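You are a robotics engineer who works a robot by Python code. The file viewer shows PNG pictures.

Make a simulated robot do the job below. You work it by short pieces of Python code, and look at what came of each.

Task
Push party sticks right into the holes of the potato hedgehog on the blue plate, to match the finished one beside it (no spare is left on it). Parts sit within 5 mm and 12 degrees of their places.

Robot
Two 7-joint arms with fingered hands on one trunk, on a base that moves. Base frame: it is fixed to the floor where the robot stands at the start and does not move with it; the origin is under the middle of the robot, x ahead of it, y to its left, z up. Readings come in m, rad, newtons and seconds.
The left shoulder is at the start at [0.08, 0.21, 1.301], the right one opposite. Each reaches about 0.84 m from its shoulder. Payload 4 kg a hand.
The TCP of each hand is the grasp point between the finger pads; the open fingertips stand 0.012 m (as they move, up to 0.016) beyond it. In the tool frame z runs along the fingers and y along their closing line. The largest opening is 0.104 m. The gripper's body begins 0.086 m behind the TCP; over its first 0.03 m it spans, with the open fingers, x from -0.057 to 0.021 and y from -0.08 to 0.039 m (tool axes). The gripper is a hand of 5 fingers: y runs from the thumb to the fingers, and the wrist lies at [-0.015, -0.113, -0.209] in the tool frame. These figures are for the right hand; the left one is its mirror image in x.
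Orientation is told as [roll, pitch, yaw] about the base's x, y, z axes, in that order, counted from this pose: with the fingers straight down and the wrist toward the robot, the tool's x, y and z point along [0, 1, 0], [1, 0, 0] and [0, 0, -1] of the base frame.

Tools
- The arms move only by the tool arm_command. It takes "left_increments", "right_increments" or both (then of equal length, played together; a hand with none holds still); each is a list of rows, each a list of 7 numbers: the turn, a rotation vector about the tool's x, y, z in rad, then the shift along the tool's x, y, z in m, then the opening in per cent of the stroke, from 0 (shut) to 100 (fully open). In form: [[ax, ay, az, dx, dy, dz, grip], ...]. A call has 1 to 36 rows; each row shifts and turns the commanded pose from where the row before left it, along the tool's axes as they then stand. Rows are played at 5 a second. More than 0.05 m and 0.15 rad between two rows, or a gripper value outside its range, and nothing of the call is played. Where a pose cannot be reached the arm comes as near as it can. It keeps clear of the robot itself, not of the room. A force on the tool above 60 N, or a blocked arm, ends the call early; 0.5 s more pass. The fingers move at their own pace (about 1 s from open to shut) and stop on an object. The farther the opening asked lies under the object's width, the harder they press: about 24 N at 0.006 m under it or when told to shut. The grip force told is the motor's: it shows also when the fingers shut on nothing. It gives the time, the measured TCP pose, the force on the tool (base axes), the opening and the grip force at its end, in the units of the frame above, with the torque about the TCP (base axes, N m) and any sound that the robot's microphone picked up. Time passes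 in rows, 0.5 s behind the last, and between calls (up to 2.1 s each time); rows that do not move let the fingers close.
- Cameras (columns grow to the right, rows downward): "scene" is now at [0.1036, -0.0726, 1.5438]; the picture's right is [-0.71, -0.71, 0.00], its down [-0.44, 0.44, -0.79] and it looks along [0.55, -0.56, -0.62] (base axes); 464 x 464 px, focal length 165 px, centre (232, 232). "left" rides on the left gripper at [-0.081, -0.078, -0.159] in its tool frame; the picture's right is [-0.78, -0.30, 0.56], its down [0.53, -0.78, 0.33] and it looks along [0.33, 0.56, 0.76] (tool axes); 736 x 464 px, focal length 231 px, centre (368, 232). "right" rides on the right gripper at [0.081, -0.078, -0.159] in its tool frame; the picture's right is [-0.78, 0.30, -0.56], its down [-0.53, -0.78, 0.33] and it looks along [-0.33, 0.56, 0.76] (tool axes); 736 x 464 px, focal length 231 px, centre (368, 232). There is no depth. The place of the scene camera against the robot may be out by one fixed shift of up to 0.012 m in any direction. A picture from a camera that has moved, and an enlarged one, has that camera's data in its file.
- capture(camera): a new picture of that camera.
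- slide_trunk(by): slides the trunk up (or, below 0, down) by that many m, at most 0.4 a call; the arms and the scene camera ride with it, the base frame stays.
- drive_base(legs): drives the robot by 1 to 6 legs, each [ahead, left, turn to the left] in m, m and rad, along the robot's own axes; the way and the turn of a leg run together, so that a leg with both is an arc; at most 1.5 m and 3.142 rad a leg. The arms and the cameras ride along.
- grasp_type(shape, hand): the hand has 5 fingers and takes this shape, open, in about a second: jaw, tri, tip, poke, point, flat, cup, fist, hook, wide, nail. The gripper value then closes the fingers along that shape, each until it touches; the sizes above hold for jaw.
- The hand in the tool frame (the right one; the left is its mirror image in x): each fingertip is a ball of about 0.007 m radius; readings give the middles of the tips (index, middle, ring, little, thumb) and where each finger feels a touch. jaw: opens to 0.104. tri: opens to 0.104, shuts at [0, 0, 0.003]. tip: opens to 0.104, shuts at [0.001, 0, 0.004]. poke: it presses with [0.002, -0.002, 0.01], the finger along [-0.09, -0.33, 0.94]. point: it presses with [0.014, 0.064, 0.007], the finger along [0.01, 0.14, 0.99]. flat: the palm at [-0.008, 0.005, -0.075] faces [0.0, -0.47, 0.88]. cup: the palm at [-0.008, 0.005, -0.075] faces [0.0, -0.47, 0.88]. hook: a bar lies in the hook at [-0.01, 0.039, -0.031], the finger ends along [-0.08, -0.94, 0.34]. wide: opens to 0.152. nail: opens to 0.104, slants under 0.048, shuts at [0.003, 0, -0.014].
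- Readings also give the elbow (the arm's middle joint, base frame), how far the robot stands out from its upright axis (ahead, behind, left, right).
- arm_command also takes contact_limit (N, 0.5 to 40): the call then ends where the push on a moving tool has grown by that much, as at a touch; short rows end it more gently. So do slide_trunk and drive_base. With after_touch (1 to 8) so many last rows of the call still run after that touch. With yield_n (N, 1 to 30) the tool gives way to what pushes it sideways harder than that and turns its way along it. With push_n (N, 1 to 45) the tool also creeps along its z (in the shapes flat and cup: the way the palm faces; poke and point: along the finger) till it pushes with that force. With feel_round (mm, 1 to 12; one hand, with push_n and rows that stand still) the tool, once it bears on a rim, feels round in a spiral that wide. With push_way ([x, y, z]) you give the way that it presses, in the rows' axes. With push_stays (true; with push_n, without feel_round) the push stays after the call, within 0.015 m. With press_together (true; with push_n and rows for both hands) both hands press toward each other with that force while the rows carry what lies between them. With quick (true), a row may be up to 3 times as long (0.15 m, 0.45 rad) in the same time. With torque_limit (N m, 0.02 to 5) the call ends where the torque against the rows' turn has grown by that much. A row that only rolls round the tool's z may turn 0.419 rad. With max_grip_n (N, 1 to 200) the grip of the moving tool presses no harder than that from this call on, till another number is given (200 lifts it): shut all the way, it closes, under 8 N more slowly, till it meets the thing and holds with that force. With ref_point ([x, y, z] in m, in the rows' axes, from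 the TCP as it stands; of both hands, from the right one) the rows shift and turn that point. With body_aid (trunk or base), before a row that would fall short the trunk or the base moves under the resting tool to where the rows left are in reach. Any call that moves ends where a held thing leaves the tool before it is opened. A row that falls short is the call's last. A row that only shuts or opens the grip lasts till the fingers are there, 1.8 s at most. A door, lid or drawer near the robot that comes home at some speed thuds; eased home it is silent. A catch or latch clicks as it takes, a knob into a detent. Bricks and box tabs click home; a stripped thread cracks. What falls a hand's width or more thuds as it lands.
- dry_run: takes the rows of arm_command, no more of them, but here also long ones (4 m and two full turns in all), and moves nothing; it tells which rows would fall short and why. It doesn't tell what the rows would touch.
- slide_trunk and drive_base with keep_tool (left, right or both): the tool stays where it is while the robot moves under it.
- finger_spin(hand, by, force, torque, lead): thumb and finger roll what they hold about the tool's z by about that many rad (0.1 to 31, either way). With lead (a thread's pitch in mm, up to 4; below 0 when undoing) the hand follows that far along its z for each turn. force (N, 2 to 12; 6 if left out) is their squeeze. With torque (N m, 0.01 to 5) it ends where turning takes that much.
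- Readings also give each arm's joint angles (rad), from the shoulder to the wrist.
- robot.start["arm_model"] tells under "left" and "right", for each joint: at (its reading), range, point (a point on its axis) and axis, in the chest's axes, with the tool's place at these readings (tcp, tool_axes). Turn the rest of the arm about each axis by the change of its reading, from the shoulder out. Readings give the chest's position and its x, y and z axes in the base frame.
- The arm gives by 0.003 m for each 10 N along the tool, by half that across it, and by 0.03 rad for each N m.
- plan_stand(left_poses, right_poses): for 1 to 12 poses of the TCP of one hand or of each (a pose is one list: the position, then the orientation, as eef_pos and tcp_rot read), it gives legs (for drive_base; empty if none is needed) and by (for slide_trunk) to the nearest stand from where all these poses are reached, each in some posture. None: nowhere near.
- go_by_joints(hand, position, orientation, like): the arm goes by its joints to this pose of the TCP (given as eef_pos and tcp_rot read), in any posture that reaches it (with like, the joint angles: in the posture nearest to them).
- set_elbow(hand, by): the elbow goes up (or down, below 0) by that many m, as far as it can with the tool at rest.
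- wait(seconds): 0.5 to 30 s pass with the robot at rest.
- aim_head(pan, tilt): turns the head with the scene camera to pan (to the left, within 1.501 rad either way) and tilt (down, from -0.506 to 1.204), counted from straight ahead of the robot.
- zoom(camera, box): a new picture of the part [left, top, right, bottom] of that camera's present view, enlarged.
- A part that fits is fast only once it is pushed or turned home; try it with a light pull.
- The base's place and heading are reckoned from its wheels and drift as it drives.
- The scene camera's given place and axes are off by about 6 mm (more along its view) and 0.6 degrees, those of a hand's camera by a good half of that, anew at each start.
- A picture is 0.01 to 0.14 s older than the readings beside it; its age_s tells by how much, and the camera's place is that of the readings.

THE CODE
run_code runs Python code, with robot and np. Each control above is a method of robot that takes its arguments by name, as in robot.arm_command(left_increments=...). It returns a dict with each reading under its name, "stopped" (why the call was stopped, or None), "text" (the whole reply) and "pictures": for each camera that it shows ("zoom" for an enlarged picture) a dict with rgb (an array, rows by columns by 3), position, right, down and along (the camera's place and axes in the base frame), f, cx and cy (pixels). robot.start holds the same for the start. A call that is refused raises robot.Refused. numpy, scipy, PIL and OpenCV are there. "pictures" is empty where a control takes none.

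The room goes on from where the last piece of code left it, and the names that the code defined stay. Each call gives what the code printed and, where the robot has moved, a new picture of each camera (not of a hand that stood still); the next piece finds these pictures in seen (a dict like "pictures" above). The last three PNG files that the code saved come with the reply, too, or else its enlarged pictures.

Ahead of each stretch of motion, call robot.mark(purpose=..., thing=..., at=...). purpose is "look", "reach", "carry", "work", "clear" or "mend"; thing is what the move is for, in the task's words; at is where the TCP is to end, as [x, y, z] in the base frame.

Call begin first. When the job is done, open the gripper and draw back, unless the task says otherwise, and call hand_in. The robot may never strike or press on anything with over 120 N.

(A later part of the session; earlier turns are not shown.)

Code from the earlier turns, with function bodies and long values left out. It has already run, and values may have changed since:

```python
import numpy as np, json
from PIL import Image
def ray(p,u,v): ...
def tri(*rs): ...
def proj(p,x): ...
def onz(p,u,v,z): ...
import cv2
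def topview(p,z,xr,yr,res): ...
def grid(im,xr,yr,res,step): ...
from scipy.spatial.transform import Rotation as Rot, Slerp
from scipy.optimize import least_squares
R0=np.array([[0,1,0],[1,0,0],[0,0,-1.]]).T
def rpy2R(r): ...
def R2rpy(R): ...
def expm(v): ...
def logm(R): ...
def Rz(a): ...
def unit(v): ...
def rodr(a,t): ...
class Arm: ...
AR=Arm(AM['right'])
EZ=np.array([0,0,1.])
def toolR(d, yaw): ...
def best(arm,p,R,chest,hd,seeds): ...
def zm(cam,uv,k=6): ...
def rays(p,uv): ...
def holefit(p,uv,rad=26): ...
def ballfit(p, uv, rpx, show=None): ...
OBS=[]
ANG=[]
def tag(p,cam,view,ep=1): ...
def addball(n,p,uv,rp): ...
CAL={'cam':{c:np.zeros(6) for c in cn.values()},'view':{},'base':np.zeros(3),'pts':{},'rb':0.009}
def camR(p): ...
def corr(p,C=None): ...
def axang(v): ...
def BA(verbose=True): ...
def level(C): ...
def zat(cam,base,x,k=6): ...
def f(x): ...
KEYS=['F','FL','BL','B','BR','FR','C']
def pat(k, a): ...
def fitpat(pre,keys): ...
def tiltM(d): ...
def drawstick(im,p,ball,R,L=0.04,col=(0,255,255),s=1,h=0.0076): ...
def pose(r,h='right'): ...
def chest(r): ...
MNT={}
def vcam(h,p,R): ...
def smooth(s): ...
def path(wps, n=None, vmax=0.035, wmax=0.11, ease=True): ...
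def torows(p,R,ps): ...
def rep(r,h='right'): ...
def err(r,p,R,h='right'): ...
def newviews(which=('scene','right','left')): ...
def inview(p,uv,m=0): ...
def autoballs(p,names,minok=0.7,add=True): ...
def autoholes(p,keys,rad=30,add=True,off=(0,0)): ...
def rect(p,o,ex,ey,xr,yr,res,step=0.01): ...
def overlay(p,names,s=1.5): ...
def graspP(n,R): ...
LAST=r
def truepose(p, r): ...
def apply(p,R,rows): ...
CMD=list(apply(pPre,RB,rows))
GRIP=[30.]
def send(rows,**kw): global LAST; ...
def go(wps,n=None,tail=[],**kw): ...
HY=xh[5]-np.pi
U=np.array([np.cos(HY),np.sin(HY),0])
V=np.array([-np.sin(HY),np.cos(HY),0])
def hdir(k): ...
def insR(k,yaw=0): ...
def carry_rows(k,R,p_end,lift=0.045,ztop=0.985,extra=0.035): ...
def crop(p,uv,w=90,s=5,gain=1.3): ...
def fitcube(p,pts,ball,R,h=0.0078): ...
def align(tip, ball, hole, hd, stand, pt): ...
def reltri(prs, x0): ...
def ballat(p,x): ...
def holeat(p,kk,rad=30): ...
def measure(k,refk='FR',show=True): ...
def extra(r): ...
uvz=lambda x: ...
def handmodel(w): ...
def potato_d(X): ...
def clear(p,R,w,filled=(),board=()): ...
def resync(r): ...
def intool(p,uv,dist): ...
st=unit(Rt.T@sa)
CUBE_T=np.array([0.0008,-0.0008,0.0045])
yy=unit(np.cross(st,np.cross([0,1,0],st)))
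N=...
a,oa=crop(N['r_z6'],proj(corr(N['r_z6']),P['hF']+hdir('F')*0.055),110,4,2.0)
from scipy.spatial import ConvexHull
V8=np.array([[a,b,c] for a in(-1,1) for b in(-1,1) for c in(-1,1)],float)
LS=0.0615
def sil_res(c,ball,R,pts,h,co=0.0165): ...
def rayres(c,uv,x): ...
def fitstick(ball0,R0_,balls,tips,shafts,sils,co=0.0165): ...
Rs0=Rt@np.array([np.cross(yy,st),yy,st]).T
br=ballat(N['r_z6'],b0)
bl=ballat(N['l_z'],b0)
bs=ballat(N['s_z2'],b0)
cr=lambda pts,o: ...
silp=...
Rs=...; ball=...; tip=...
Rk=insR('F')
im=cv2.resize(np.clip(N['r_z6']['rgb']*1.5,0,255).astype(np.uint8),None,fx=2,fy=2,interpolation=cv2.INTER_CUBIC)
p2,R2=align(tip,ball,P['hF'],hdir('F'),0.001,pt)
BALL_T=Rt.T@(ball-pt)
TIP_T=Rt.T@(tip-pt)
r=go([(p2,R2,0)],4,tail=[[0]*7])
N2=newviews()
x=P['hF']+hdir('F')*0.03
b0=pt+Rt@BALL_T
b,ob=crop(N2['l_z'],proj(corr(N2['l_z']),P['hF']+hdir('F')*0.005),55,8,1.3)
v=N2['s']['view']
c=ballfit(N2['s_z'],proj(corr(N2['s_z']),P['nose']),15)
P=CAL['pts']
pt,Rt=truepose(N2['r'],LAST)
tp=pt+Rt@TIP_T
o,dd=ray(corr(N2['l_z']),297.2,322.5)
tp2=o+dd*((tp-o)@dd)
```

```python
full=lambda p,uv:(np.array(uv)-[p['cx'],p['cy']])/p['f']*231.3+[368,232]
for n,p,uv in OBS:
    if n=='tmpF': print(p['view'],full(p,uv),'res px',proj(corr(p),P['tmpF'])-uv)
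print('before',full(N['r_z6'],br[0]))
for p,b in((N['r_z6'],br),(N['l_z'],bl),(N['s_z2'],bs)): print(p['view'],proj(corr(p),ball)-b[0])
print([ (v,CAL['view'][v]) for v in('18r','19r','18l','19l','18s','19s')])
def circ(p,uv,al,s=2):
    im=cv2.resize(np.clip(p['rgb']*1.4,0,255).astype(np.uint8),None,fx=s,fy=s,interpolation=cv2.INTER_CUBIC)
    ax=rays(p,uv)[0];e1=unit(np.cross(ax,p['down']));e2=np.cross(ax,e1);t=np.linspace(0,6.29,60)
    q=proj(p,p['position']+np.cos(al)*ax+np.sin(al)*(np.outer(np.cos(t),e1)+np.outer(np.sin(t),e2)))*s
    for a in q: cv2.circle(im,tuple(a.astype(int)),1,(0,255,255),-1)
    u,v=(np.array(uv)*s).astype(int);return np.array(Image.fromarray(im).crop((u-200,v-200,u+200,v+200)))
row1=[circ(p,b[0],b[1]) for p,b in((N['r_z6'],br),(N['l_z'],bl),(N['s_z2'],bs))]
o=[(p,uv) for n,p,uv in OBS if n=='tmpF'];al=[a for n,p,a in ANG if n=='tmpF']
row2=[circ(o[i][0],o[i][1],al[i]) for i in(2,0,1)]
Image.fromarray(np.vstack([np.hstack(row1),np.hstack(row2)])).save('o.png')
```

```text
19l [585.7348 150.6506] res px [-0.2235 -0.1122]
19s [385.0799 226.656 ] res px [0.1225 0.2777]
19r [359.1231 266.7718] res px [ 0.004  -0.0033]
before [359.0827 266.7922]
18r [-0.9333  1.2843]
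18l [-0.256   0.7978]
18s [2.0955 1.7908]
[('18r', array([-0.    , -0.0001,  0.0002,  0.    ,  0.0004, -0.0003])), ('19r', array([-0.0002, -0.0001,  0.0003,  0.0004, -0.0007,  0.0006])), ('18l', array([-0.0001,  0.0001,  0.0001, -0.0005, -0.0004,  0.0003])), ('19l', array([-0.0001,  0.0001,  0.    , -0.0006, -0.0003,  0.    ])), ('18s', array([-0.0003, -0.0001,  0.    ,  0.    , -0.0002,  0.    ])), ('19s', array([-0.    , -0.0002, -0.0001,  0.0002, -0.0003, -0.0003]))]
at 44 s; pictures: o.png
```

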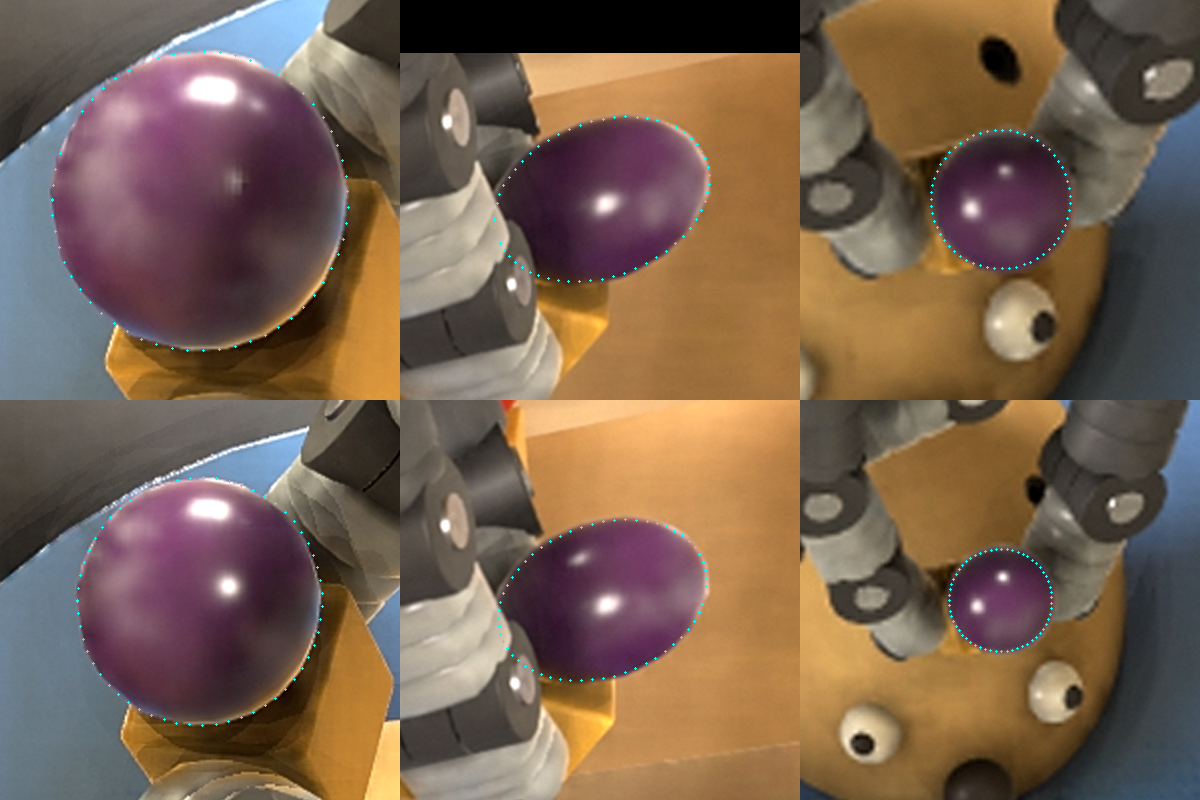

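```python
def camT(p): c=corr(p);return c['position'],np.array([c['right'],c['down'],c['along']]).T
ball,tip,Rs=fitstick(ball,Rs,[(N['r_z6'],br[0],.0002),(N['l_z'],bl[0],.0003),(N['s_z2'],bs[0],.0004)],[(N['l_z'],(322.3,287.8),.0002)],[(N['l_z'],(363.5,235),.0002)],[(N['r_z6'],silp,.00012)])
o1,C1=camT(N['r']);o2,C2=camT(N2['r'])
T=lambda x:o2+C2@C1.T@(x-o1)
print('pred ball',Rk.T@(T(ball)-P['hF'])*1000,'pred tip',Rk.T@(T(tip)-P['hF'])*1000)
o,dd=ray(corr(N2['l_z']),297.2,322.5);tp2=o+dd*((T(tip)-o)@dd);print('tip on left ray',Rk.T@(tp2-P['hF'])*1000)
for nm_,D_,r_ in(('N2',N2,LAST),):
    p_,R_=pose(r_);print(R_.T@(D_['r']['position']-p_), np.degrees(logm((R_@MNT['right'][1]).T@camR(D_['r']))))
```

```text
fit cost 9.9 h 0.0077 L 0.0621 co 0.0165 tip sd uvz [0.174  0.4182 0.254 ]
pred ball [  2.1372   0.3872 -64.5158] pred tip [ 2.6125  0.4444 -2.4673]
tip on left ray [ 2.8486  0.0462 -2.1763]
[ 0.0812 -0.0783 -0.1599] [ 0.004  -0.1261 -0.0771]
at 44 s; pictures: none, as the robot has not moved
```

```python
d=-hdir('F');p0=CMD[0].copy();lat=-Rk[:,0]*0.0025-Rk[:,1]*0.0002
robot.mark(purpose='mend',thing='fallen purple party stick',at=(p0+lat+d*0.0235).round(4).tolist())
ps=[(p0+lat+d*z,CMD[1],0) for z in(0.0,0.001,0.0025,0.004,0.006,0.008,0.010)]
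r=send(torows(CMD[0],CMD[1],ps),contact_limit=2);resync(r);extra(r)
N3=newviews(('right','left'))
N3['l_z']=zat('left',N3['l'],P['hF']+hdir('F')*0.025,6);N3['r_z']=zat('right',N3['r'],P['hF']+hdir('F')*0.045,5)
b=ballat(N3['r_z'],T(ball)+lat+d*0.01);print('ball px',full(N3['r_z'],b[0]),b[2])
```

```text
t 45.9 stopped None right [0.9329, -0.5783, 0.9128] [0.316, -0.005, 1.157] F [-0.9, -0.2, -0.4] T [0.01, 0.02, -0.01] w 0.0118 gf 5.2 q [0.454, 0.815, -0.623, 0.885, 1.127, -1.801, -1.319]
err tool axes mm [-0.2  0.3  0.9] deg [-0.04 -0.28 -0.16]
right_touch [[0.0014, 0.007, 0.0035], None, None, None, [0.0006, -0.009, 0.003]]
ball px [358.7043 266.7182] 0.8888888888888888
at 46 s; pictures: scene, right, 172_zoom.png, 173_zoom.png
```

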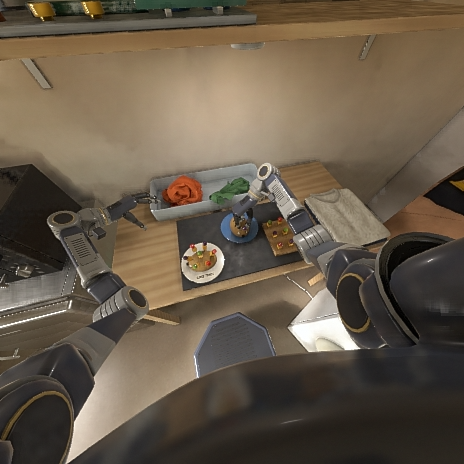

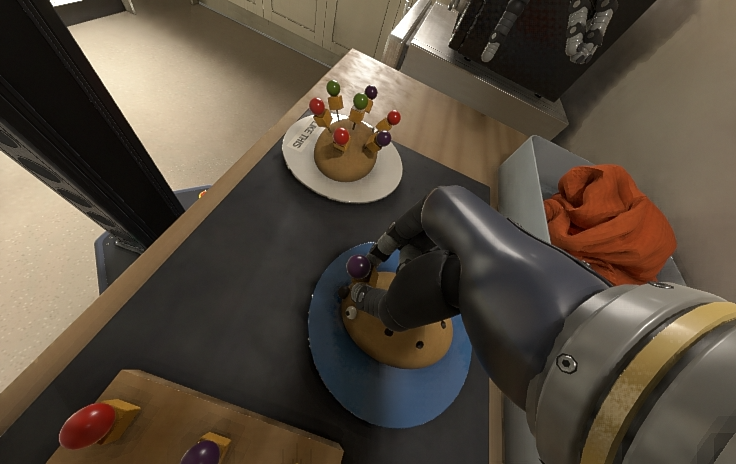

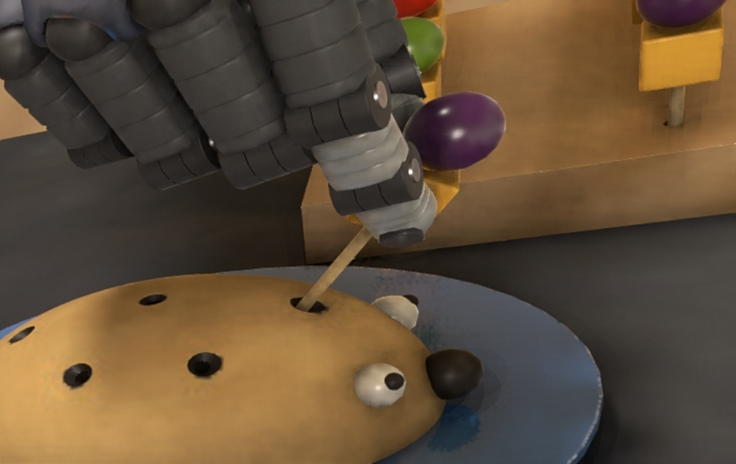

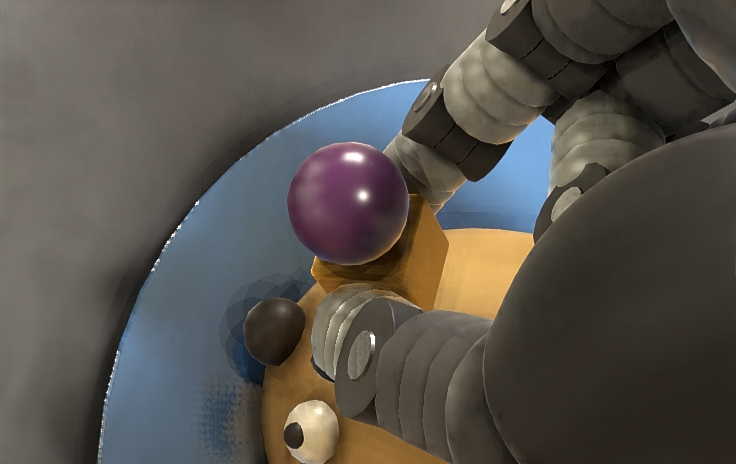

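```python
def depth(kk,show=False):
    # ball's distance from the hole along its axis, by the side camera
    D_=newviews(('left',));P=CAL['pts'];z=zat('left',D_['l'],P['h'+kk]+hdir(kk)*0.025,6);return z
def sidedepth(z,kk,guess,refs=('BR','FR','C')):
    P=CAL['pts'];sh=np.median([holeat(z,j)[1] for j in refs],0)
    c=corr(z);x=P['h'+kk]+hdir(kk)*guess
    dd=x-c['position'];dist=np.linalg.norm(dd);rp=z['f']*0.009/dist/(dd@c['along']/dist)
    b=ballfit(z,proj(c,x)+sh,rp);b=ballfit(z,b[0],rp)
    y,e=tri(ray(c,*(b[0]-sh)),(P['h'+kk],hdir(kk)));s=(y-P['h'+kk])@hdir(kk)
    print('ball along axis %.1f mm, off %.1f mm, ok %.2f'%(s*1000,2*e[0]*1000,b[2]),'shift',sh.round(1));return s
s0=sidedepth(N3['l_z'],'F',0.054)
p0=CMD[0].copy();rem=s0-0.041
ps=[(p0+d*z,CMD[1],0) for z in np.r_[np.linspace(0,rem-0.003,5)[1:],rem-0.0015,rem,rem+0.001,rem+0.002]]
r=send(torows(CMD[0],CMD[1],ps),contact_limit=1.0);resync(r);extra(r)
z=depth('F');sidedepth(z,'F',0.042)
```

```text
ball along axis 54.0 mm, off 0.4 mm, ok 0.76 shift [ 0.6 -1.2]
t 47.9 stopped None right [0.9392, -0.5802, 0.9005] [0.316, -0.005, 1.157] F [0.5, 0.2, -0.4] T [0.0, 0.04, 0.0] w 0.0118 gf 5.1 q [0.429, 0.834, -0.621, 0.805, 1.126, -1.768, -1.361]
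err tool axes mm [1.7 1.1 1.5] deg [-0.04 -0.28 -0.16]
right_touch [[0.0012, 0.0063, 0.0041], None, None, None, [0.0005, -0.0085, 0.003]]
ball along axis 40.8 mm, off 0.8 mm, ok 0.76 shift [ 0.4 -1.4]
at 48 s; pictures: scene, right, 177_zoom.png
```

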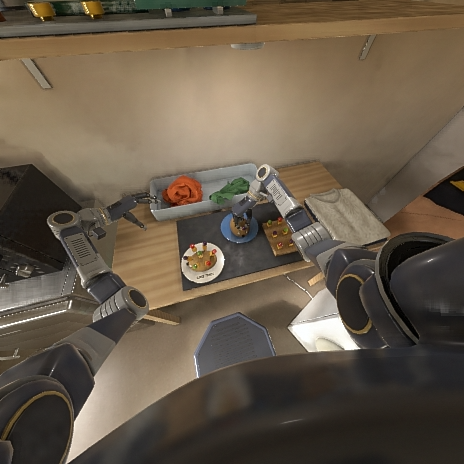

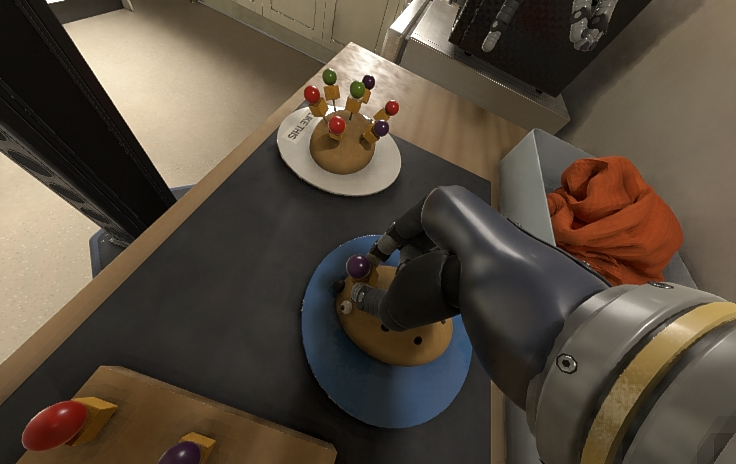

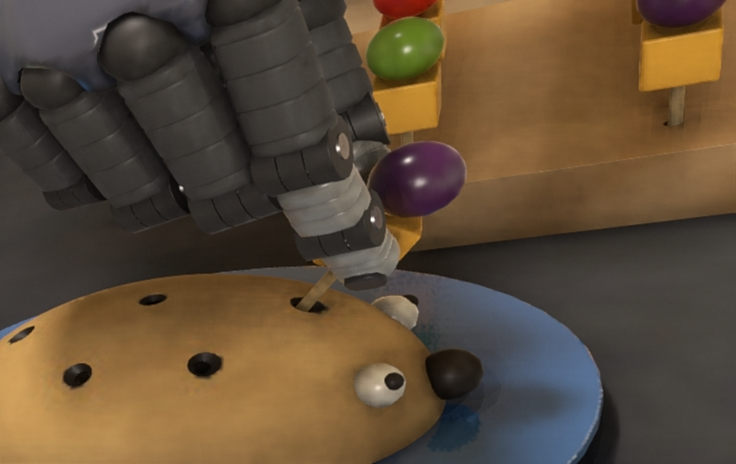

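```python
robot.mark(purpose='work',thing='purple party stick',at=(CMD[0]+d*0.001).round(4).tolist())
p0=CMD[0].copy()
ps=[(p0+d*z,CMD[1],0) for z in(0.0015,0.003,0.0045,0.006,0.006,0.006,0.006)]
r=send(torows(CMD[0],CMD[1],ps),contact_limit=6);resync(r);extra(r)
print('F',Rk.T@np.array(r.get('right_mean force',r['right_force'])),r['right_fingertips'])
z=depth('F');sidedepth(z,'F',0.041)
```

```text
t 49.3 stopped stopped in row 5 (right hand): the force on the tool changed by as much as was asked; the commanded pose now lies on the row's line, as far along as the tool got right [0.943, -0.5824, 0.9012] [0.316, -0.005, 1.157] F [-2.1, 0.3, 2.2] T [-0.01, 0.01, -0.01] w 0.012 gf 12.4 q [0.421, 0.845, -0.618, 0.784, 1.127, -1.765, -1.37]
time: 49.3
left_eef_pos: [1.1607, -0.2919, 1.006]
left_tcp_rot: [-0.263, -0.522, -1.197]
left_force: [0.0, -0.2, 1.0]
left_ft_torque: [-0.01, 0.0, 0.0]
left_width: 0.1036
left_finger_force: 0.0
left_shape: jaw
left_fingertips: [[-0.0062, 0.0583, 0.0037], [0.0107, 0.0591, 0.004], [0.0285, 0.0599, 0.0], [0.0432, 0.0568, -0.0192], [0.0007, -0.0596, 0.0024]]
left_joint angles: [0.164, 0.663, 0.304, 1.103, 1.0, -1.559, -1.141]
left_elbow: [0.8599, -0.1049, 1.0504]
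right_eef_pos: [0.943, -0.5824, 0.9012]
right_tcp_rot: [0.316, -0.005, 1.157]
right_force: [-2.1, 0.3, 2.2]
right_ft_torque: [-0.01, 0.01, -0.01]
right_width: 0.012
right_finger_force: 12.4
right_shape: tip
right_fingertips: [[0.0012, 0.0105, 0.0036], [-0.0086, -0.0016, -0.0585], [-0.025, -0.004, -0.0649], [-0.0366, -0.0044, -0.0713], [0.001, -0.0145, 0.0032]]
right_touch: [[0.0014, 0.007, 0.0036], -, -, -, [0.0009, -0.0098, 0.0029]]
right_joint angles: [0.421, 0.845, -0.618, 0.784, 1.127, -1.765, -1.37]
right_elbow: [0.681, -0.6178, 1.0907]
right joints allow a turn about the tool's z of: [2.793, -0.524]
trunk travel left (down, up): [-0.676, 0.164]
robot x, y, heading: [0.5416, -0.2362, -0.373]
stands out: [0.673, 0.27, 0.418, 0.373]
chest position: [0.5471, -0.2331, 1.3011]
chest axes: [[0.9317, -0.3633, -0.0024], [0.3633, 0.9317, -0.0001], [0.0022, -0.0008, 1.0]]
head pan, tilt: [-0.3, 1.0]
stopped in row 5 (right hand): the force on the tool changed by as much as was asked; the commanded pose now lies on the row's line, as far along as the tool got
err tool axes mm [ 2.6  0.7 -4.2] deg [-0.04 -0.28 -0.16]
right_touch [[0.0014, 0.007, 0.0036], None, None, None, [0.0009, -0.0098, 0.0029]]
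NEW {'stopped in row 5 (right hand)': "the force on the tool changed by as much as was asked; the commanded pose now lies on the row's line, as far along as the tool got"}
F [-0.5794 -0.4303 -2.9697] [[0.0012, 0.0105, 0.0036], [-0.0086, -0.0016, -0.0585], [-0.025, -0.004, -0.0649], [-0.0366, -0.0044, -0.0713], [0.001, -0.0145, 0.0032]]
ball along axis 40.4 mm, off 1.2 mm, ok 0.69 shift [ 1.4 -1.7]
at 49 s; pictures: scene, 181_zoom.png
```

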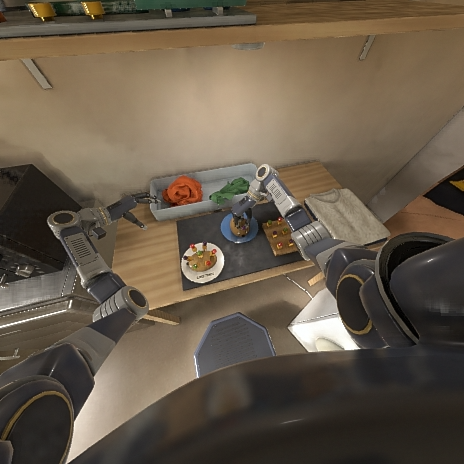

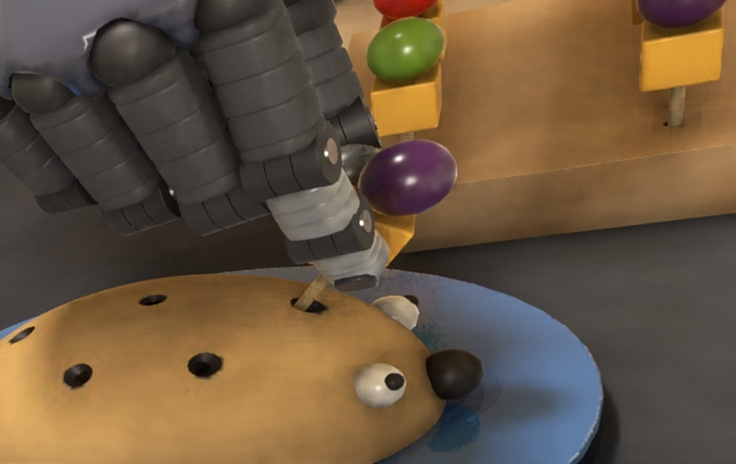

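```python
def ball3(kk,guess=0.041,refs_l=('BR','FR','C'),refs_r=('FL','BL','B'),scene=True,save=True):
    D_=newviews();P=CAL['pts'];x=P['h'+kk]+hdir(kk)*guess;rs=[]
    for cam,refs,kz in(('left',refs_l,6),('right',refs_r,3)):
        z=zat(cam,D_[cam[0]],P['h'+kk]+hdir(kk)*0.02,kz);c=corr(z)
        hs=[holeat(z,j,30)[1] for j in refs if inview(z,proj(c,P['h'+j]),25)];sh=np.median(hs,0) if hs else np.zeros(2)
        dd=x-c['position'];dist=np.linalg.norm(dd);rp=z['f']*0.009/dist/(dd@c['along']/dist)
        b=ballfit(z,proj(c,x)+sh,rp);b=ballfit(z,b[0],rp);rs.append(ray(c,*(b[0]-sh)));print(cam,np.round(hs,1).tolist(),round(b[2],2));D_[cam[0]+'_z']=z
    y,e=tri(*rs);print('ball rel hole',(insR(kk).T@(y-P['h'+kk])*1000).round(2),e);return D_
Q0=ball3('F')
robot.mark(purpose='clear',thing='purple party stick',at=(CMD[0]-d*0.002).round(4).tolist())
p0=CMD[0].copy()
r=send(torows(CMD[0],CMD[1],[(p0-d*0.0012,CMD[1],0),(p0-d*0.0015,CMD[1],26),(p0-d*0.0015,CMD[1],26)]));resync(r);extra(r)
Q1=ball3('F')
Image.fromarray(np.hstack([Q0['l_z']['rgb'][:,200:560],Q1['l_z']['rgb'][:,200:560]])).resize((1440,928),Image.BICUBIC).save('o.png');Image.fromarray(Q1['r_z']['rgb']).save('r.png')
```

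```text
left [[1.4, -1.8], [1.6, -1.8], [1.7, -2.0]] 0.72
right [[6.3, -12.1], [-4.3, -6.4], [9.1, -15.7]] 0.76
ball rel hole [ -2.38  -0.15 -39.85] [0.0008, 0.0008]
t 51.1 stopped None right [0.9407, -0.5817, 0.9018] [0.315, -0.005, 1.157] F [0.0, -0.3, -0.8] T [-0.01, -0.02, -0.01] w 0.028 gf 0.1 q [0.429, 0.84, -0.618, 0.799, 1.124, -1.77, -1.365]
err tool axes mm [ 1.3 -0.3  1.1] deg [ 0.   -0.06 -0.  ]
left [[0.0, -1.1], [0.1, -1.2], [0.2, -1.2]] 0.82
right [[14.3, -24.7], [-4.8, -10.6], [11.6, -5.8]] 0.48
ball rel hole [  1.94  -0.87 -41.02] [0.001, 0.001]
at 51 s; pictures: scene, right, o.png, r.png
```

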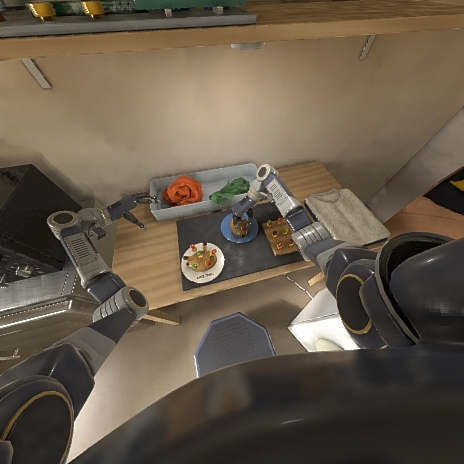

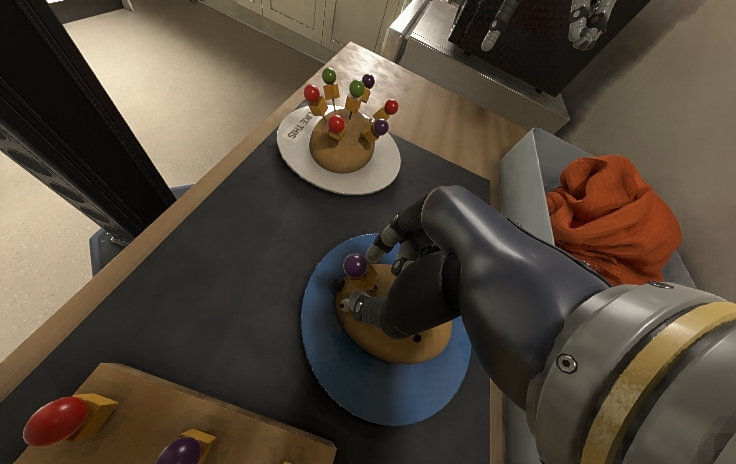

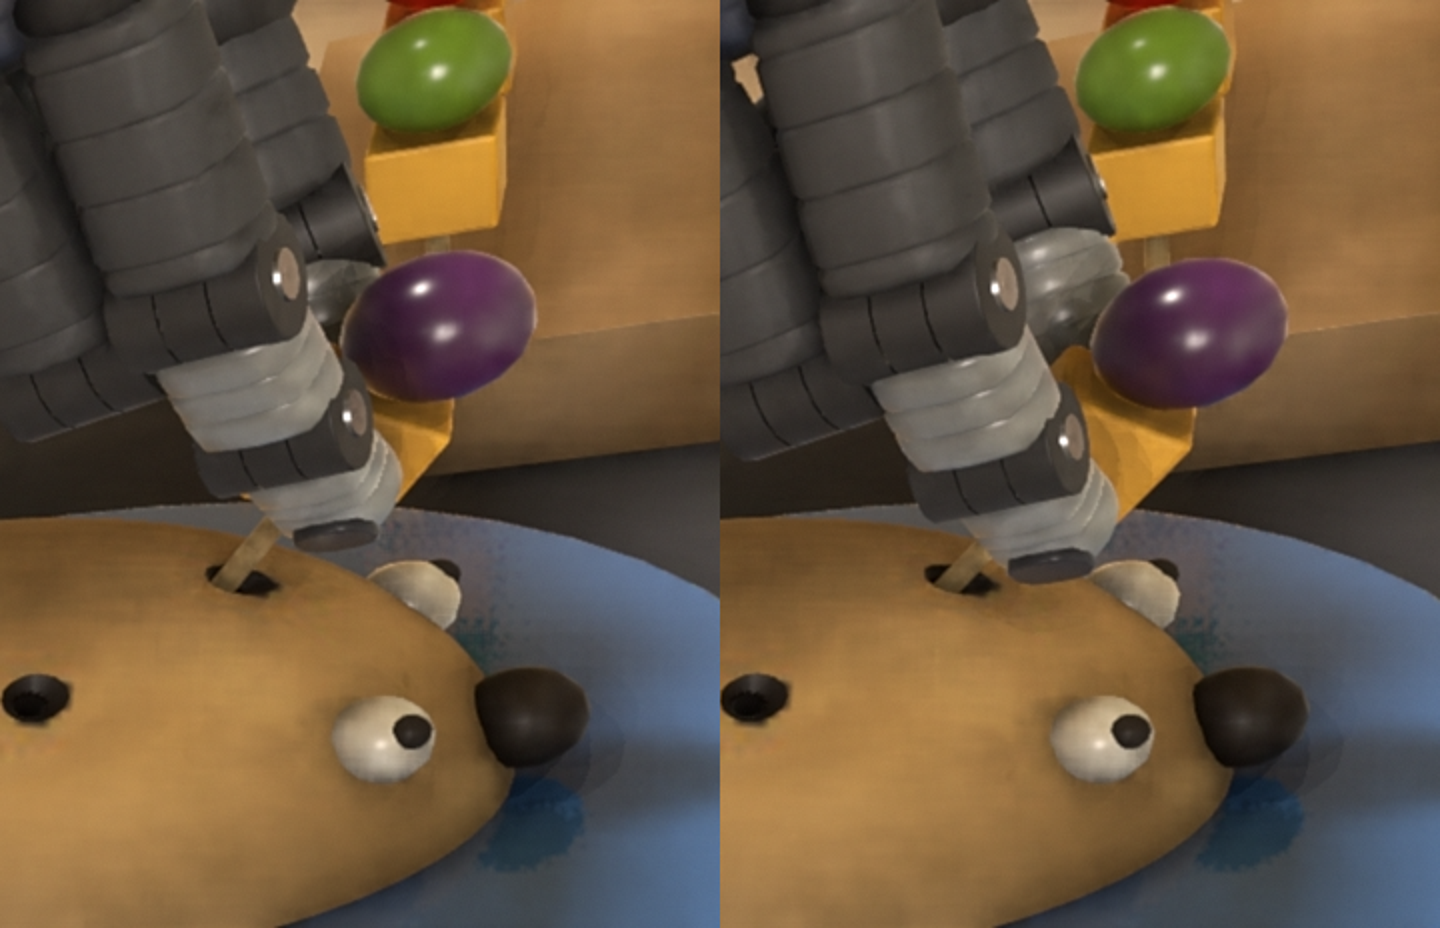

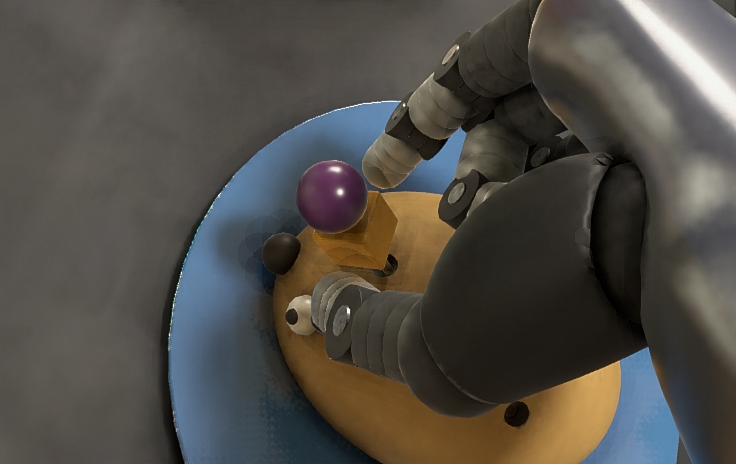

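```python
sidedepth(Q1['l_z'],'F',0.041)
import itertools
P=CAL['pts'];xh=fitpat('h',KEYS)
cp,cR=chest(LAST);qn=np.array(LAST['right_joint angles'])
RBY=lambda y:Rz(HY+np.radians(y))@R0
rest=['Ga','Ra','Pb','Gb','Rb','Rc','Pc','W']
for n in rest[:-1]:
    for y in(0,90):
        R=RBY(y);p=graspP(n,R);q,e=AR.ik(cR.T@(p-cp),cR.T@R,qn,it=80,null=0.1)
        print(n,y,AR.margin(q).min().round(2),clear(p,R,0.029,board=[j for j in rest if j!=n]))
for kk in KEYS[1:]:
    for y in(0,90):
        R=insR(kk,np.radians(y));ms=[]
        for s in(0.028,0.08):
            p=P['h'+kk]+hdir(kk)*s;q,e=AR.ik(cR.T@(p-cp),cR.T@R,qn,it=80,null=0.1);ms.append(AR.margin(q).min().round(2) if e<1e-3 else -1)
        p=P['h'+kk]+hdir(kk)*0.028
        print(kk,y,ms,clear(p,R,0.027,filled=[j for j in KEYS if j!=kk],board=rest))
```

```text
ball along axis 40.8 mm, off 2.2 mm, ok 0.82 shift [ 0.1 -1.2]
h [ 0.9821 -0.601   0.8846 -0.0014  0.0009  2.7223  0.0351 -0.0072  0.0152  0.0254 -0.0083] 0.00010499261383811742
Ga 0 0.83 {'plate': (25, 'thumb'), 'Ra': (14, 'little'), 'Pb': (10, 'thumb')}
Ga 90 0.44 {'plate': (25, 'thumb'), 'Ra': (2, 'thumb')}
Ra 0 0.82 {'plate': (26, 'thumb'), 'Gb': (10, 'thumb')}
Ra 90 0.4 {'plate': (26, 'thumb'), 'Ga': (2, 'index')}
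Pb 0 0.73 {'plate': (25, 'thumb'), 'Ga': (9, 'index'), 'Gb': (15, 'little'), 'Rc': (9, 'thumb')}
Pb 90 0.4 {'plate': (25, 'thumb'), 'Ga': (18, 'little'), 'Gb': (2, 'thumb')}
Gb 0 0.75 {'plate': (25, 'thumb'), 'Ra': (9, 'index'), 'Rb': (16, 'little'), 'Pc': (10, 'thumb')}
Gb 90 0.38 {'plate': (25, 'thumb'), 'Ga': (27, 'ring'), 'Ra': (17, 'little'), 'Pb': (2, 'index'), 'Rb': (5, 'thumb')}
Rb 0 0.71 {'plate': (25, 'thumb'), 'W': (7, 'thumb')}
Rb 90 0.34 {'plate': (25, 'thumb'), 'Gb': (5, 'index')}
Rc 0 0.58 {'plate': (25, 'thumb'), 'Pb': (9, 'index'), 'Pc': (15, 'little')}
Rc 90 0.3 {'plate': (25, 'thumb'), 'Pb': (18, 'little'), 'Pc': (3, 'thumb')}
Pc 0 0.67 {'plate': (25, 'thumb'), 'Gb': (9, 'index'), 'Rb': (28, 'ring'), 'W': (15, 'little')}
Pc 90 0.32 {'plate': (25, 'thumb'), 'Pb': (27, 'ring'), 'Gb': (18, 'little'), 'Rc': (2, 'index'), 'W': (2, 'thumb')}
FL 0 [np.float64(0.97), np.float64(0.84)] {'potato': (16, 'thumb'), 'F': (16, 'thumb'), 'BL': (3, 'index'), 'C': (19, 'index'), 'Ga': (28, 'little')}
FL 90 [np.float64(0.44), np.float64(0.39)] {'potato': (19, 'index'), 'F': (12, 'index'), 'BL': (26, 'ring'), 'C': (11, 'index'), 'Ga': (26, 'thumb')}
BL 0 [np.float64(0.7), np.float64(0.62)] {'potato': (17, 'index'), 'FL': (2, 'thumb'), 'B': (16, 'index'), 'C': (19, 'thumb')}
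BL 90 [-1, -1] {'potato': (20, 'index'), 'FL': (28, 'thumb'), 'B': (15, 'index'), 'C': (9, 'index')}
B 0 [np.float64(0.53), np.float64(0.39)] {'potato': (15, 'index'), 'BL': (20, 'thumb'), 'BR': (20, 'thumb'), 'C': (10, 'thumb')}
B 90 [-1, -1] {'potato': (18, 'thumb'), 'BL': (11, 'thumb'), 'BR': (11, 'index')}
BR 0 [np.float64(0.42), np.float64(0.33)] {'potato': (17, 'index'), 'B': (18, 'index'), 'FR': (2, 'thumb'), 'C': (19, 'thumb')}
BR 90 [np.float64(0.22), np.float64(0.1)] {'potato': (19, 'thumb'), 'B': (13, 'thumb'), 'FR': (27, 'index'), 'C': (9, 'thumb')}
FR 0 [np.float64(0.81), np.float64(0.63)] {'potato': (16, 'thumb'), 'model': (14, 'camera'), 'F': (17, 'thumb'), 'BR': (3, 'index'), 'C': (21, 'index')}
FR 90 [np.float64(0.57), np.float64(0.5)] {'potato': (19, 'thumb'), 'F': (13, 'thumb'), 'BR': (26, 'ring'), 'C': (9, 'thumb')}
C 0 [np.float64(0.76), np.float64(0.59)] {'potato': (18, 'thumb'), 'F': (8, 'thumb'), 'FL': (19, 'thumb'), 'BL': (21, 'index'), 'B': (9, 'index'), 'BR': (19, 'index'), 'FR': (19, 'thumb')}
C 90 [np.float64(0.53), np.float64(0.49)] {'potato': (20, 'thumb'), 'FL': (9, 'thumb'), 'BL': (9, 'thumb'), 'B': (29, 'little'), 'BR': (11, 'index'), 'FR': (9, 'index')}
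at 51 s; pictures: none, as the robot has not moved
```

```python
FILLED=['F'];BOARD=list(rest)
def minclear(ps,w,board,filled):
    out=[]
    for p,R,g in ps:
        c=clear(p,R,w,filled=filled,board=board);c.pop('plate',None)
        out.append(min([(v[0],a) for a,v in c.items()] or [(99,'')]))
    return out
def topick(n,yaw,last,op=28):
    Rg=RBY(yaw);pg=graspP(n,Rg);p0,Rr=CMD;g0=GRIP[0]
    sl=Slerp([0,1],Rot.from_matrix([Rr,Rg]));up=-Rr[:,2]
    out=[(p0+up*z,Rr,g0) for z in(0.005,0.016,0.032)]
    p1=p0+up*0.055;p3=pg+[0,0,0.05]
    mid=(p1+p3)/2;mid[2]=max(0.985,p1[2]+0.005)
    ps=out+path([(out[-1][0],Rr,g0),(p1,sl(0.04).as_matrix(),g0),(mid,sl(0.55).as_matrix(),op),(p3,Rg,op)],ease=False,vmax=0.028,wmax=0.11)+[(pg+[0,0,z],Rg,op) for z in(0.030,0.015,0.005,0)]
    rows=torows(p0,Rr,ps)
    cl=minclear(ps,0.029,[j for j in BOARD if j!=n],[j for j in FILLED if j!=last]);cl2=minclear(ps[3:],0.029,[],[last])
    print(len(rows),'max turn',np.linalg.norm(np.array(rows)[:,:3],axis=1).max().round(3),'max step',np.linalg.norm(np.array(rows)[:,3:6],axis=1).max().round(3),'clear',min(cl),min(cl2))
    dr=robot.dry_run(right_increments=rows)['text'].split('\n')[0];print(dr)
    return rows,pg,dr.startswith('every row') and min(cl)[0]>=4 and min(cl2)[0]>=4
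def settle(r,f=0.6):
    if r['stopped']: CMD[:]=pose(r);return
    p,R=pose(r);CMD[0]=CMD[0]+f*(p-CMD[0]);CMD[1]=expm(f*logm(R@CMD[1].T))@CMD[1]
def resect(base,obs):
    # pose of one view from known points; obs: (name, pic, uv)
    v=base['view'];CAL['view'].setdefault(v,np.zeros(6))
    def f(x):
        C=dict(CAL);C['view']={v:x};out=[x/np.array([.001]*3+[.003]*3)]
        for n,p,uv in obs:
            c=corr(p,C);o,dd=ray(c,*uv);w=CAL['pts'][n]-o;e=np.cross(dd,w)/np.linalg.norm(w)/0.0008;out.append(e/np.sqrt(np.sqrt(1+e@e/4)))
        return np.concatenate(out)
    s=least_squares(f,np.zeros(6),x_scale=1e-3);CAL['view'][v]=s.x;return s
def lookgrasp(n):
    D_=newviews(('right',));P=CAL['pts'];obs=[]
    zb=zat('right',D_['r'],P['Gb']*0.5+P[n]*0.5,1.7);z=zat('right',D_['r'],P[n]-[0,0,0.012],5)
    for j in BOARD:
        p=z if j==n else zb;c=corr(p);uv=proj(c,P[j]);w=P[j]-c['position']
        if w@c['along']<0.3*np.linalg.norm(w) or not inview(p,uv,35): continue
        b=ballat(p,P[j])
        if b[2]>0.65 and abs(np.sin(b[1])*np.linalg.norm(w)-0.0093)<0.0006: obs.append((j,p,b[0]))
    s=resect(D_['r'],obs);o,C=camT(D_['r'])
    bc=C.T@(P[n]-o);print('used',[o_[0] for o_ in obs],'cost %.1f'%s.cost,'view',s.x)
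    bt=c2t(bc);print('ball in tool mm',bt*1000);D_['z']=z
    return bt,D_
def c2t(xc):
    m=CAL['cam']['right'];o=np.array([0.081,-0.0785,-0.159]);Rm=MNT['right'][1]
    return o+Rm@m[:3]+Rm@rodr(*axang(m[3:]))@xc
settle(LAST)
rows,pg,ok=topick('Ra',0,'F')
if ok:
    robot.mark(purpose='reach',thing='red party stick',at=pg.round(4).tolist())
    r=send(rows);settle(r);extra(r);print(r['right_fingertips'])
    bt,D_=lookgrasp('Ra')
```

```text
22 max turn 0.108 max step 0.024 clear (10, 'Gb') (99, '')
every row is in reach
t 56.5 stopped None right [0.869, -0.7522, 0.8808] [-0.002, 0.007, -0.417] F [0.3, -0.4, -0.1] T [-0.05, 0.01, -0.02] w 0.0285 gf 0.1 q [0.874, 0.262, -0.449, 1.552, 0.349, -1.187, -0.389]
err tool axes mm [0.3 0.8 1.2] deg [ 0.4  -0.11 -0.1 ]
[[-0.0006, 0.0209, 0.0041], [-0.0096, -0.0036, -0.0481], [-0.0248, -0.0072, -0.0565], [-0.037, -0.0083, -0.0627], [0.0004, -0.0235, 0.003]]
used ['Ga', 'Ra', 'Pb', 'Gb', 'Rb'] cost 4.4 view [ 0.0004  0.0008  0.0002  0.0001  0.0017 -0.0005]
ball in tool mm [  0.7046  -0.8189 -14.3089]
at 57 s; pictures: scene, right, 198_zoom.png, 199_zoom.png
```

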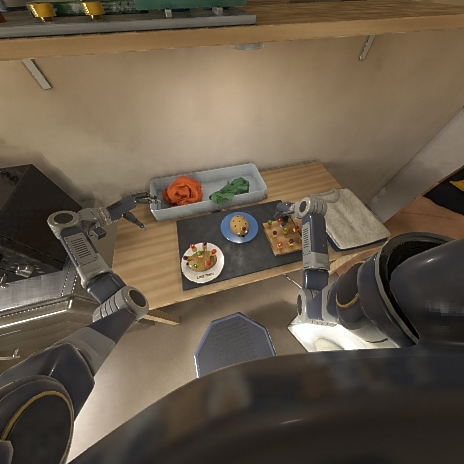

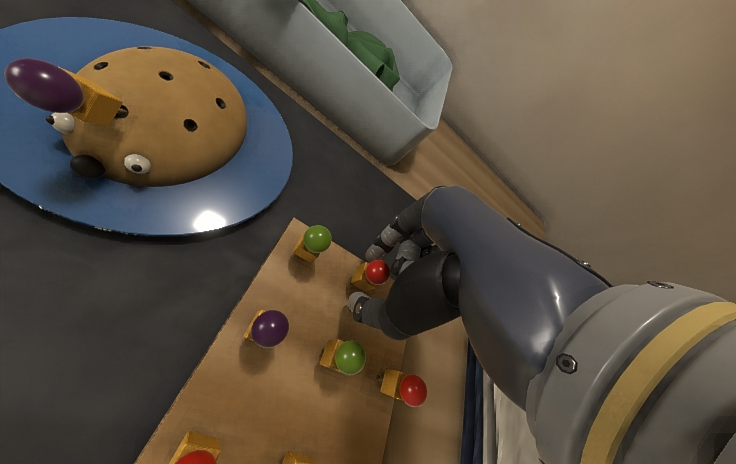

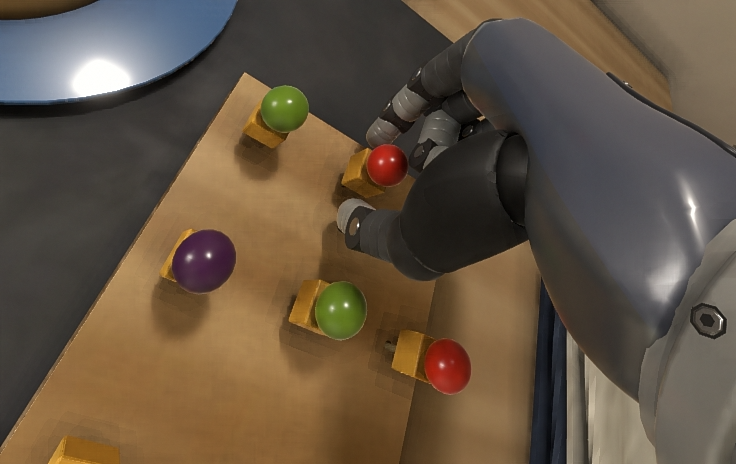

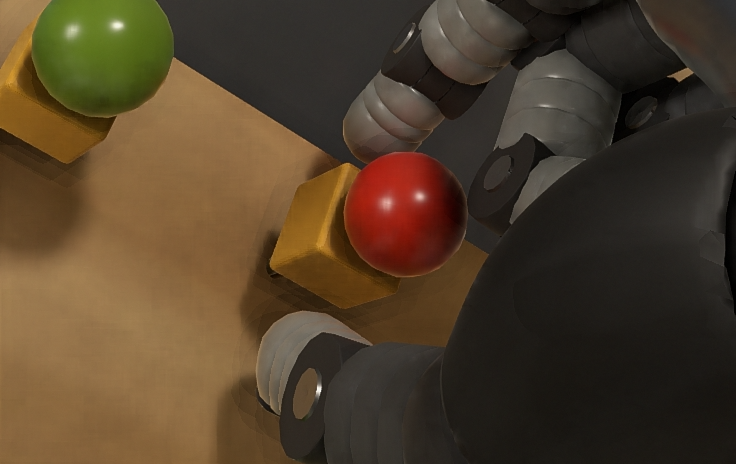

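```python
BALL_W=np.array([0.0006,-0.0004,-0.0122]);DIR_T=unit([-0.005,-0.026,1])
def grab(n,bt,name):
    dlt=bt-BALL_W
    robot.mark(purpose='reach',thing=name,at=(CMD[0]+CMD[1]@dlt).round(4).tolist())
    r=send([[0,0,0,*dlt,21],[0,0,0,0,0,0,0],[0,0,0,0,0,0,0]],max_grip_n=12);settle(r,0.3);extra(r)
    t=r.get('right_touch');ok=(not r['stopped']) and t is not None and t[0] is not None and t[4] is not None and 0.009<r['right_width']<0.017
    D_=newviews(('right',));z=zat('right',D_['r'],CMD[0],5)
    o,C=camT(D_['r']);b=ballat(z,CMD[0]+CMD[1]@BALL_W);print('held',ok,'ball px',full(z,b[0]),b[2],r['right_fingertips'][0],r['right_fingertips'][4])
    if ok: BOARD.remove(n)
    return ok
def stickclear(p,R,target,board,filled,dirt=None):
    X=np.array([p+R@(BALL_W+(DIR_T if dirt is None else dirt)*s) for s in np.linspace(0.0165,0.062,12)]);rad=np.r_[0.012,0.012,np.full(10,0.0015)];P=CAL['pts'];ds=[(99,'')]
    for j in filled:
        for s,rr in((0.041,.009),(0.0245,.012)): ds.append((round(1000*float((np.linalg.norm(X-P['h'+j]-hdir(j)*s,axis=1)-rad-rr).min())),j))
    for j in board:
        for s,rr in((0,.009),(0.0165,.012)): ds.append((round(1000*float((np.linalg.norm(X-P[j]+[0,0,s],axis=1)-rad-rr).min())),j))
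    return min(ds),round(1000*float(potato_d(X).min()))
def tohole(kk,yaw,name,stand=0.007,dirt=None):
    dirt=DIR_T if dirt is None else dirt
    P=CAL['pts'];Ri=insR(kk,np.radians(yaw))@tiltM(dirt).T
    pend=P['h'+kk]+hdir(kk)*stand-Ri@(BALL_W+dirt*0.062)
    p0,Rr=CMD;dd=hdir(kk);sl=Slerp([0,1],Rot.from_matrix([Rr,Ri]));o=-Rr@dirt
    up=[(p0+o*z,Rr,0) for z in(0.004,0.012,0.025,0.043)]
    p1=np.r_[up[-1][0][:2],0.968];p3=pend+dd*0.04
    mid=(p1+p3)/2;mid[2]=max(1.0,p3[2]+0.008)
    ps=up+path([(up[-1][0],Rr,0),(p1,sl(0.03).as_matrix(),0),(mid,sl(0.55).as_matrix(),0),(p3,Ri,0)],ease=False,vmax=0.028,wmax=0.1)+[(pend+dd*z,Ri,0) for z in(0.022,0.009,0.002,0)]
    rows=torows(p0,Rr,ps);sc=[stickclear(p,R,kk,BOARD,FILLED,dirt) for p,R,g in ps];cl=minclear(ps,0.013,BOARD,FILLED)
    print(len(rows),'max turn',np.linalg.norm(np.array(rows)[:,:3],axis=1).max().round(3),'max step',np.linalg.norm(np.array(rows)[:,3:6],axis=1).max().round(3),'hand',min(cl),'stick',min(s[0] for s in sc),'potato',min(s[1] for s in sc))
    dr=robot.dry_run(right_increments=rows)['text'].split('\n')[0];print(dr)
    if not(dr.startswith('every row') and min(cl)[0]>=6 and min(s[0] for s in sc)[0]>=10): print('NOT MOVED');return None
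    robot.mark(purpose='carry',thing=name,at=(pend-dd*(stand+0.021)).round(4).tolist())
    r=send(rows);settle(r);extra(r);return r
def lookhole(kk,stand=0.007):
    D_=newviews();P=CAL['pts'];x=P['h'+kk]+hdir(kk)*(stand+0.022)
    D_['r_w']=zat('right',D_['r'],P['hC'],2.5);D_['s_z']=zat('scene',D_['s'],x,10);D_['r_z']=zat('right',D_['r'],x,6);D_['l_z']=zat('left',D_['l'],x,6)
    Image.fromarray(np.hstack([D_['r_w']['rgb'],D_['s_z']['rgb']])).save('w.png')
    Image.fromarray(overlay(D_['r_z'],['h'+j for j in KEYS],2)).save('r.png');Image.fromarray(overlay(D_['l_z'],['h'+j for j in KEYS],2)).save('l.png')
    return D_
if grab('Ra',bt,'red party stick'):
    r=tohole('B',0,'red party stick')
    if r: W_=lookhole('B')
```

```text
t 58.4 stopped None right [0.8686, -0.7536, 0.8826] [0.0, 0.007, -0.417] F [-0.7, 0.8, -0.3] T [-0.03, -0.01, -0.02] w 0.0119 gf 11.9 q [0.876, 0.262, -0.449, 1.559, 0.349, -1.196, -0.389]
err tool axes mm [-1.4  0.9  0.8] deg [ 0.16  0.07 -0.04]
left_mean force [-0.02, 0.23, 0.0]
right_mean force [-0.3, 0.04, 0.08]
right_touch [[0.0007, 0.0072, 0.0041], None, None, None, [0.0001, -0.0089, 0.0028]]
held True ball px [376.0046 271.8244] 0.6333333333333333 [0.0013, 0.0109, 0.0044] [-0.0001, -0.0139, 0.0024]
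19 max turn 0.065 max step 0.033 hand (19, 'Gb') stick (29, 'Ga') potato 6
every row is in reach
t 62.7 stopped None right [1.0448, -0.6286, 0.9241] [0.013, 0.577, -0.412] F [1.0, 0.3, 0.3] T [0.02, -0.03, 0.01] w 0.0107 gf 12.2 q [0.134, 1.059, -0.489, 0.588, 0.421, -1.52, 0.178]
err tool axes mm [ 0.8  0.2 -0.6] deg [-0.05  0.23 -0.32]
right_touch [[0.0005, 0.0068, 0.004], None, None, None, [-0.0002, -0.0087, 0.0029]]
at 63 s; pictures: scene, right, w.png, r.png, l.png
```

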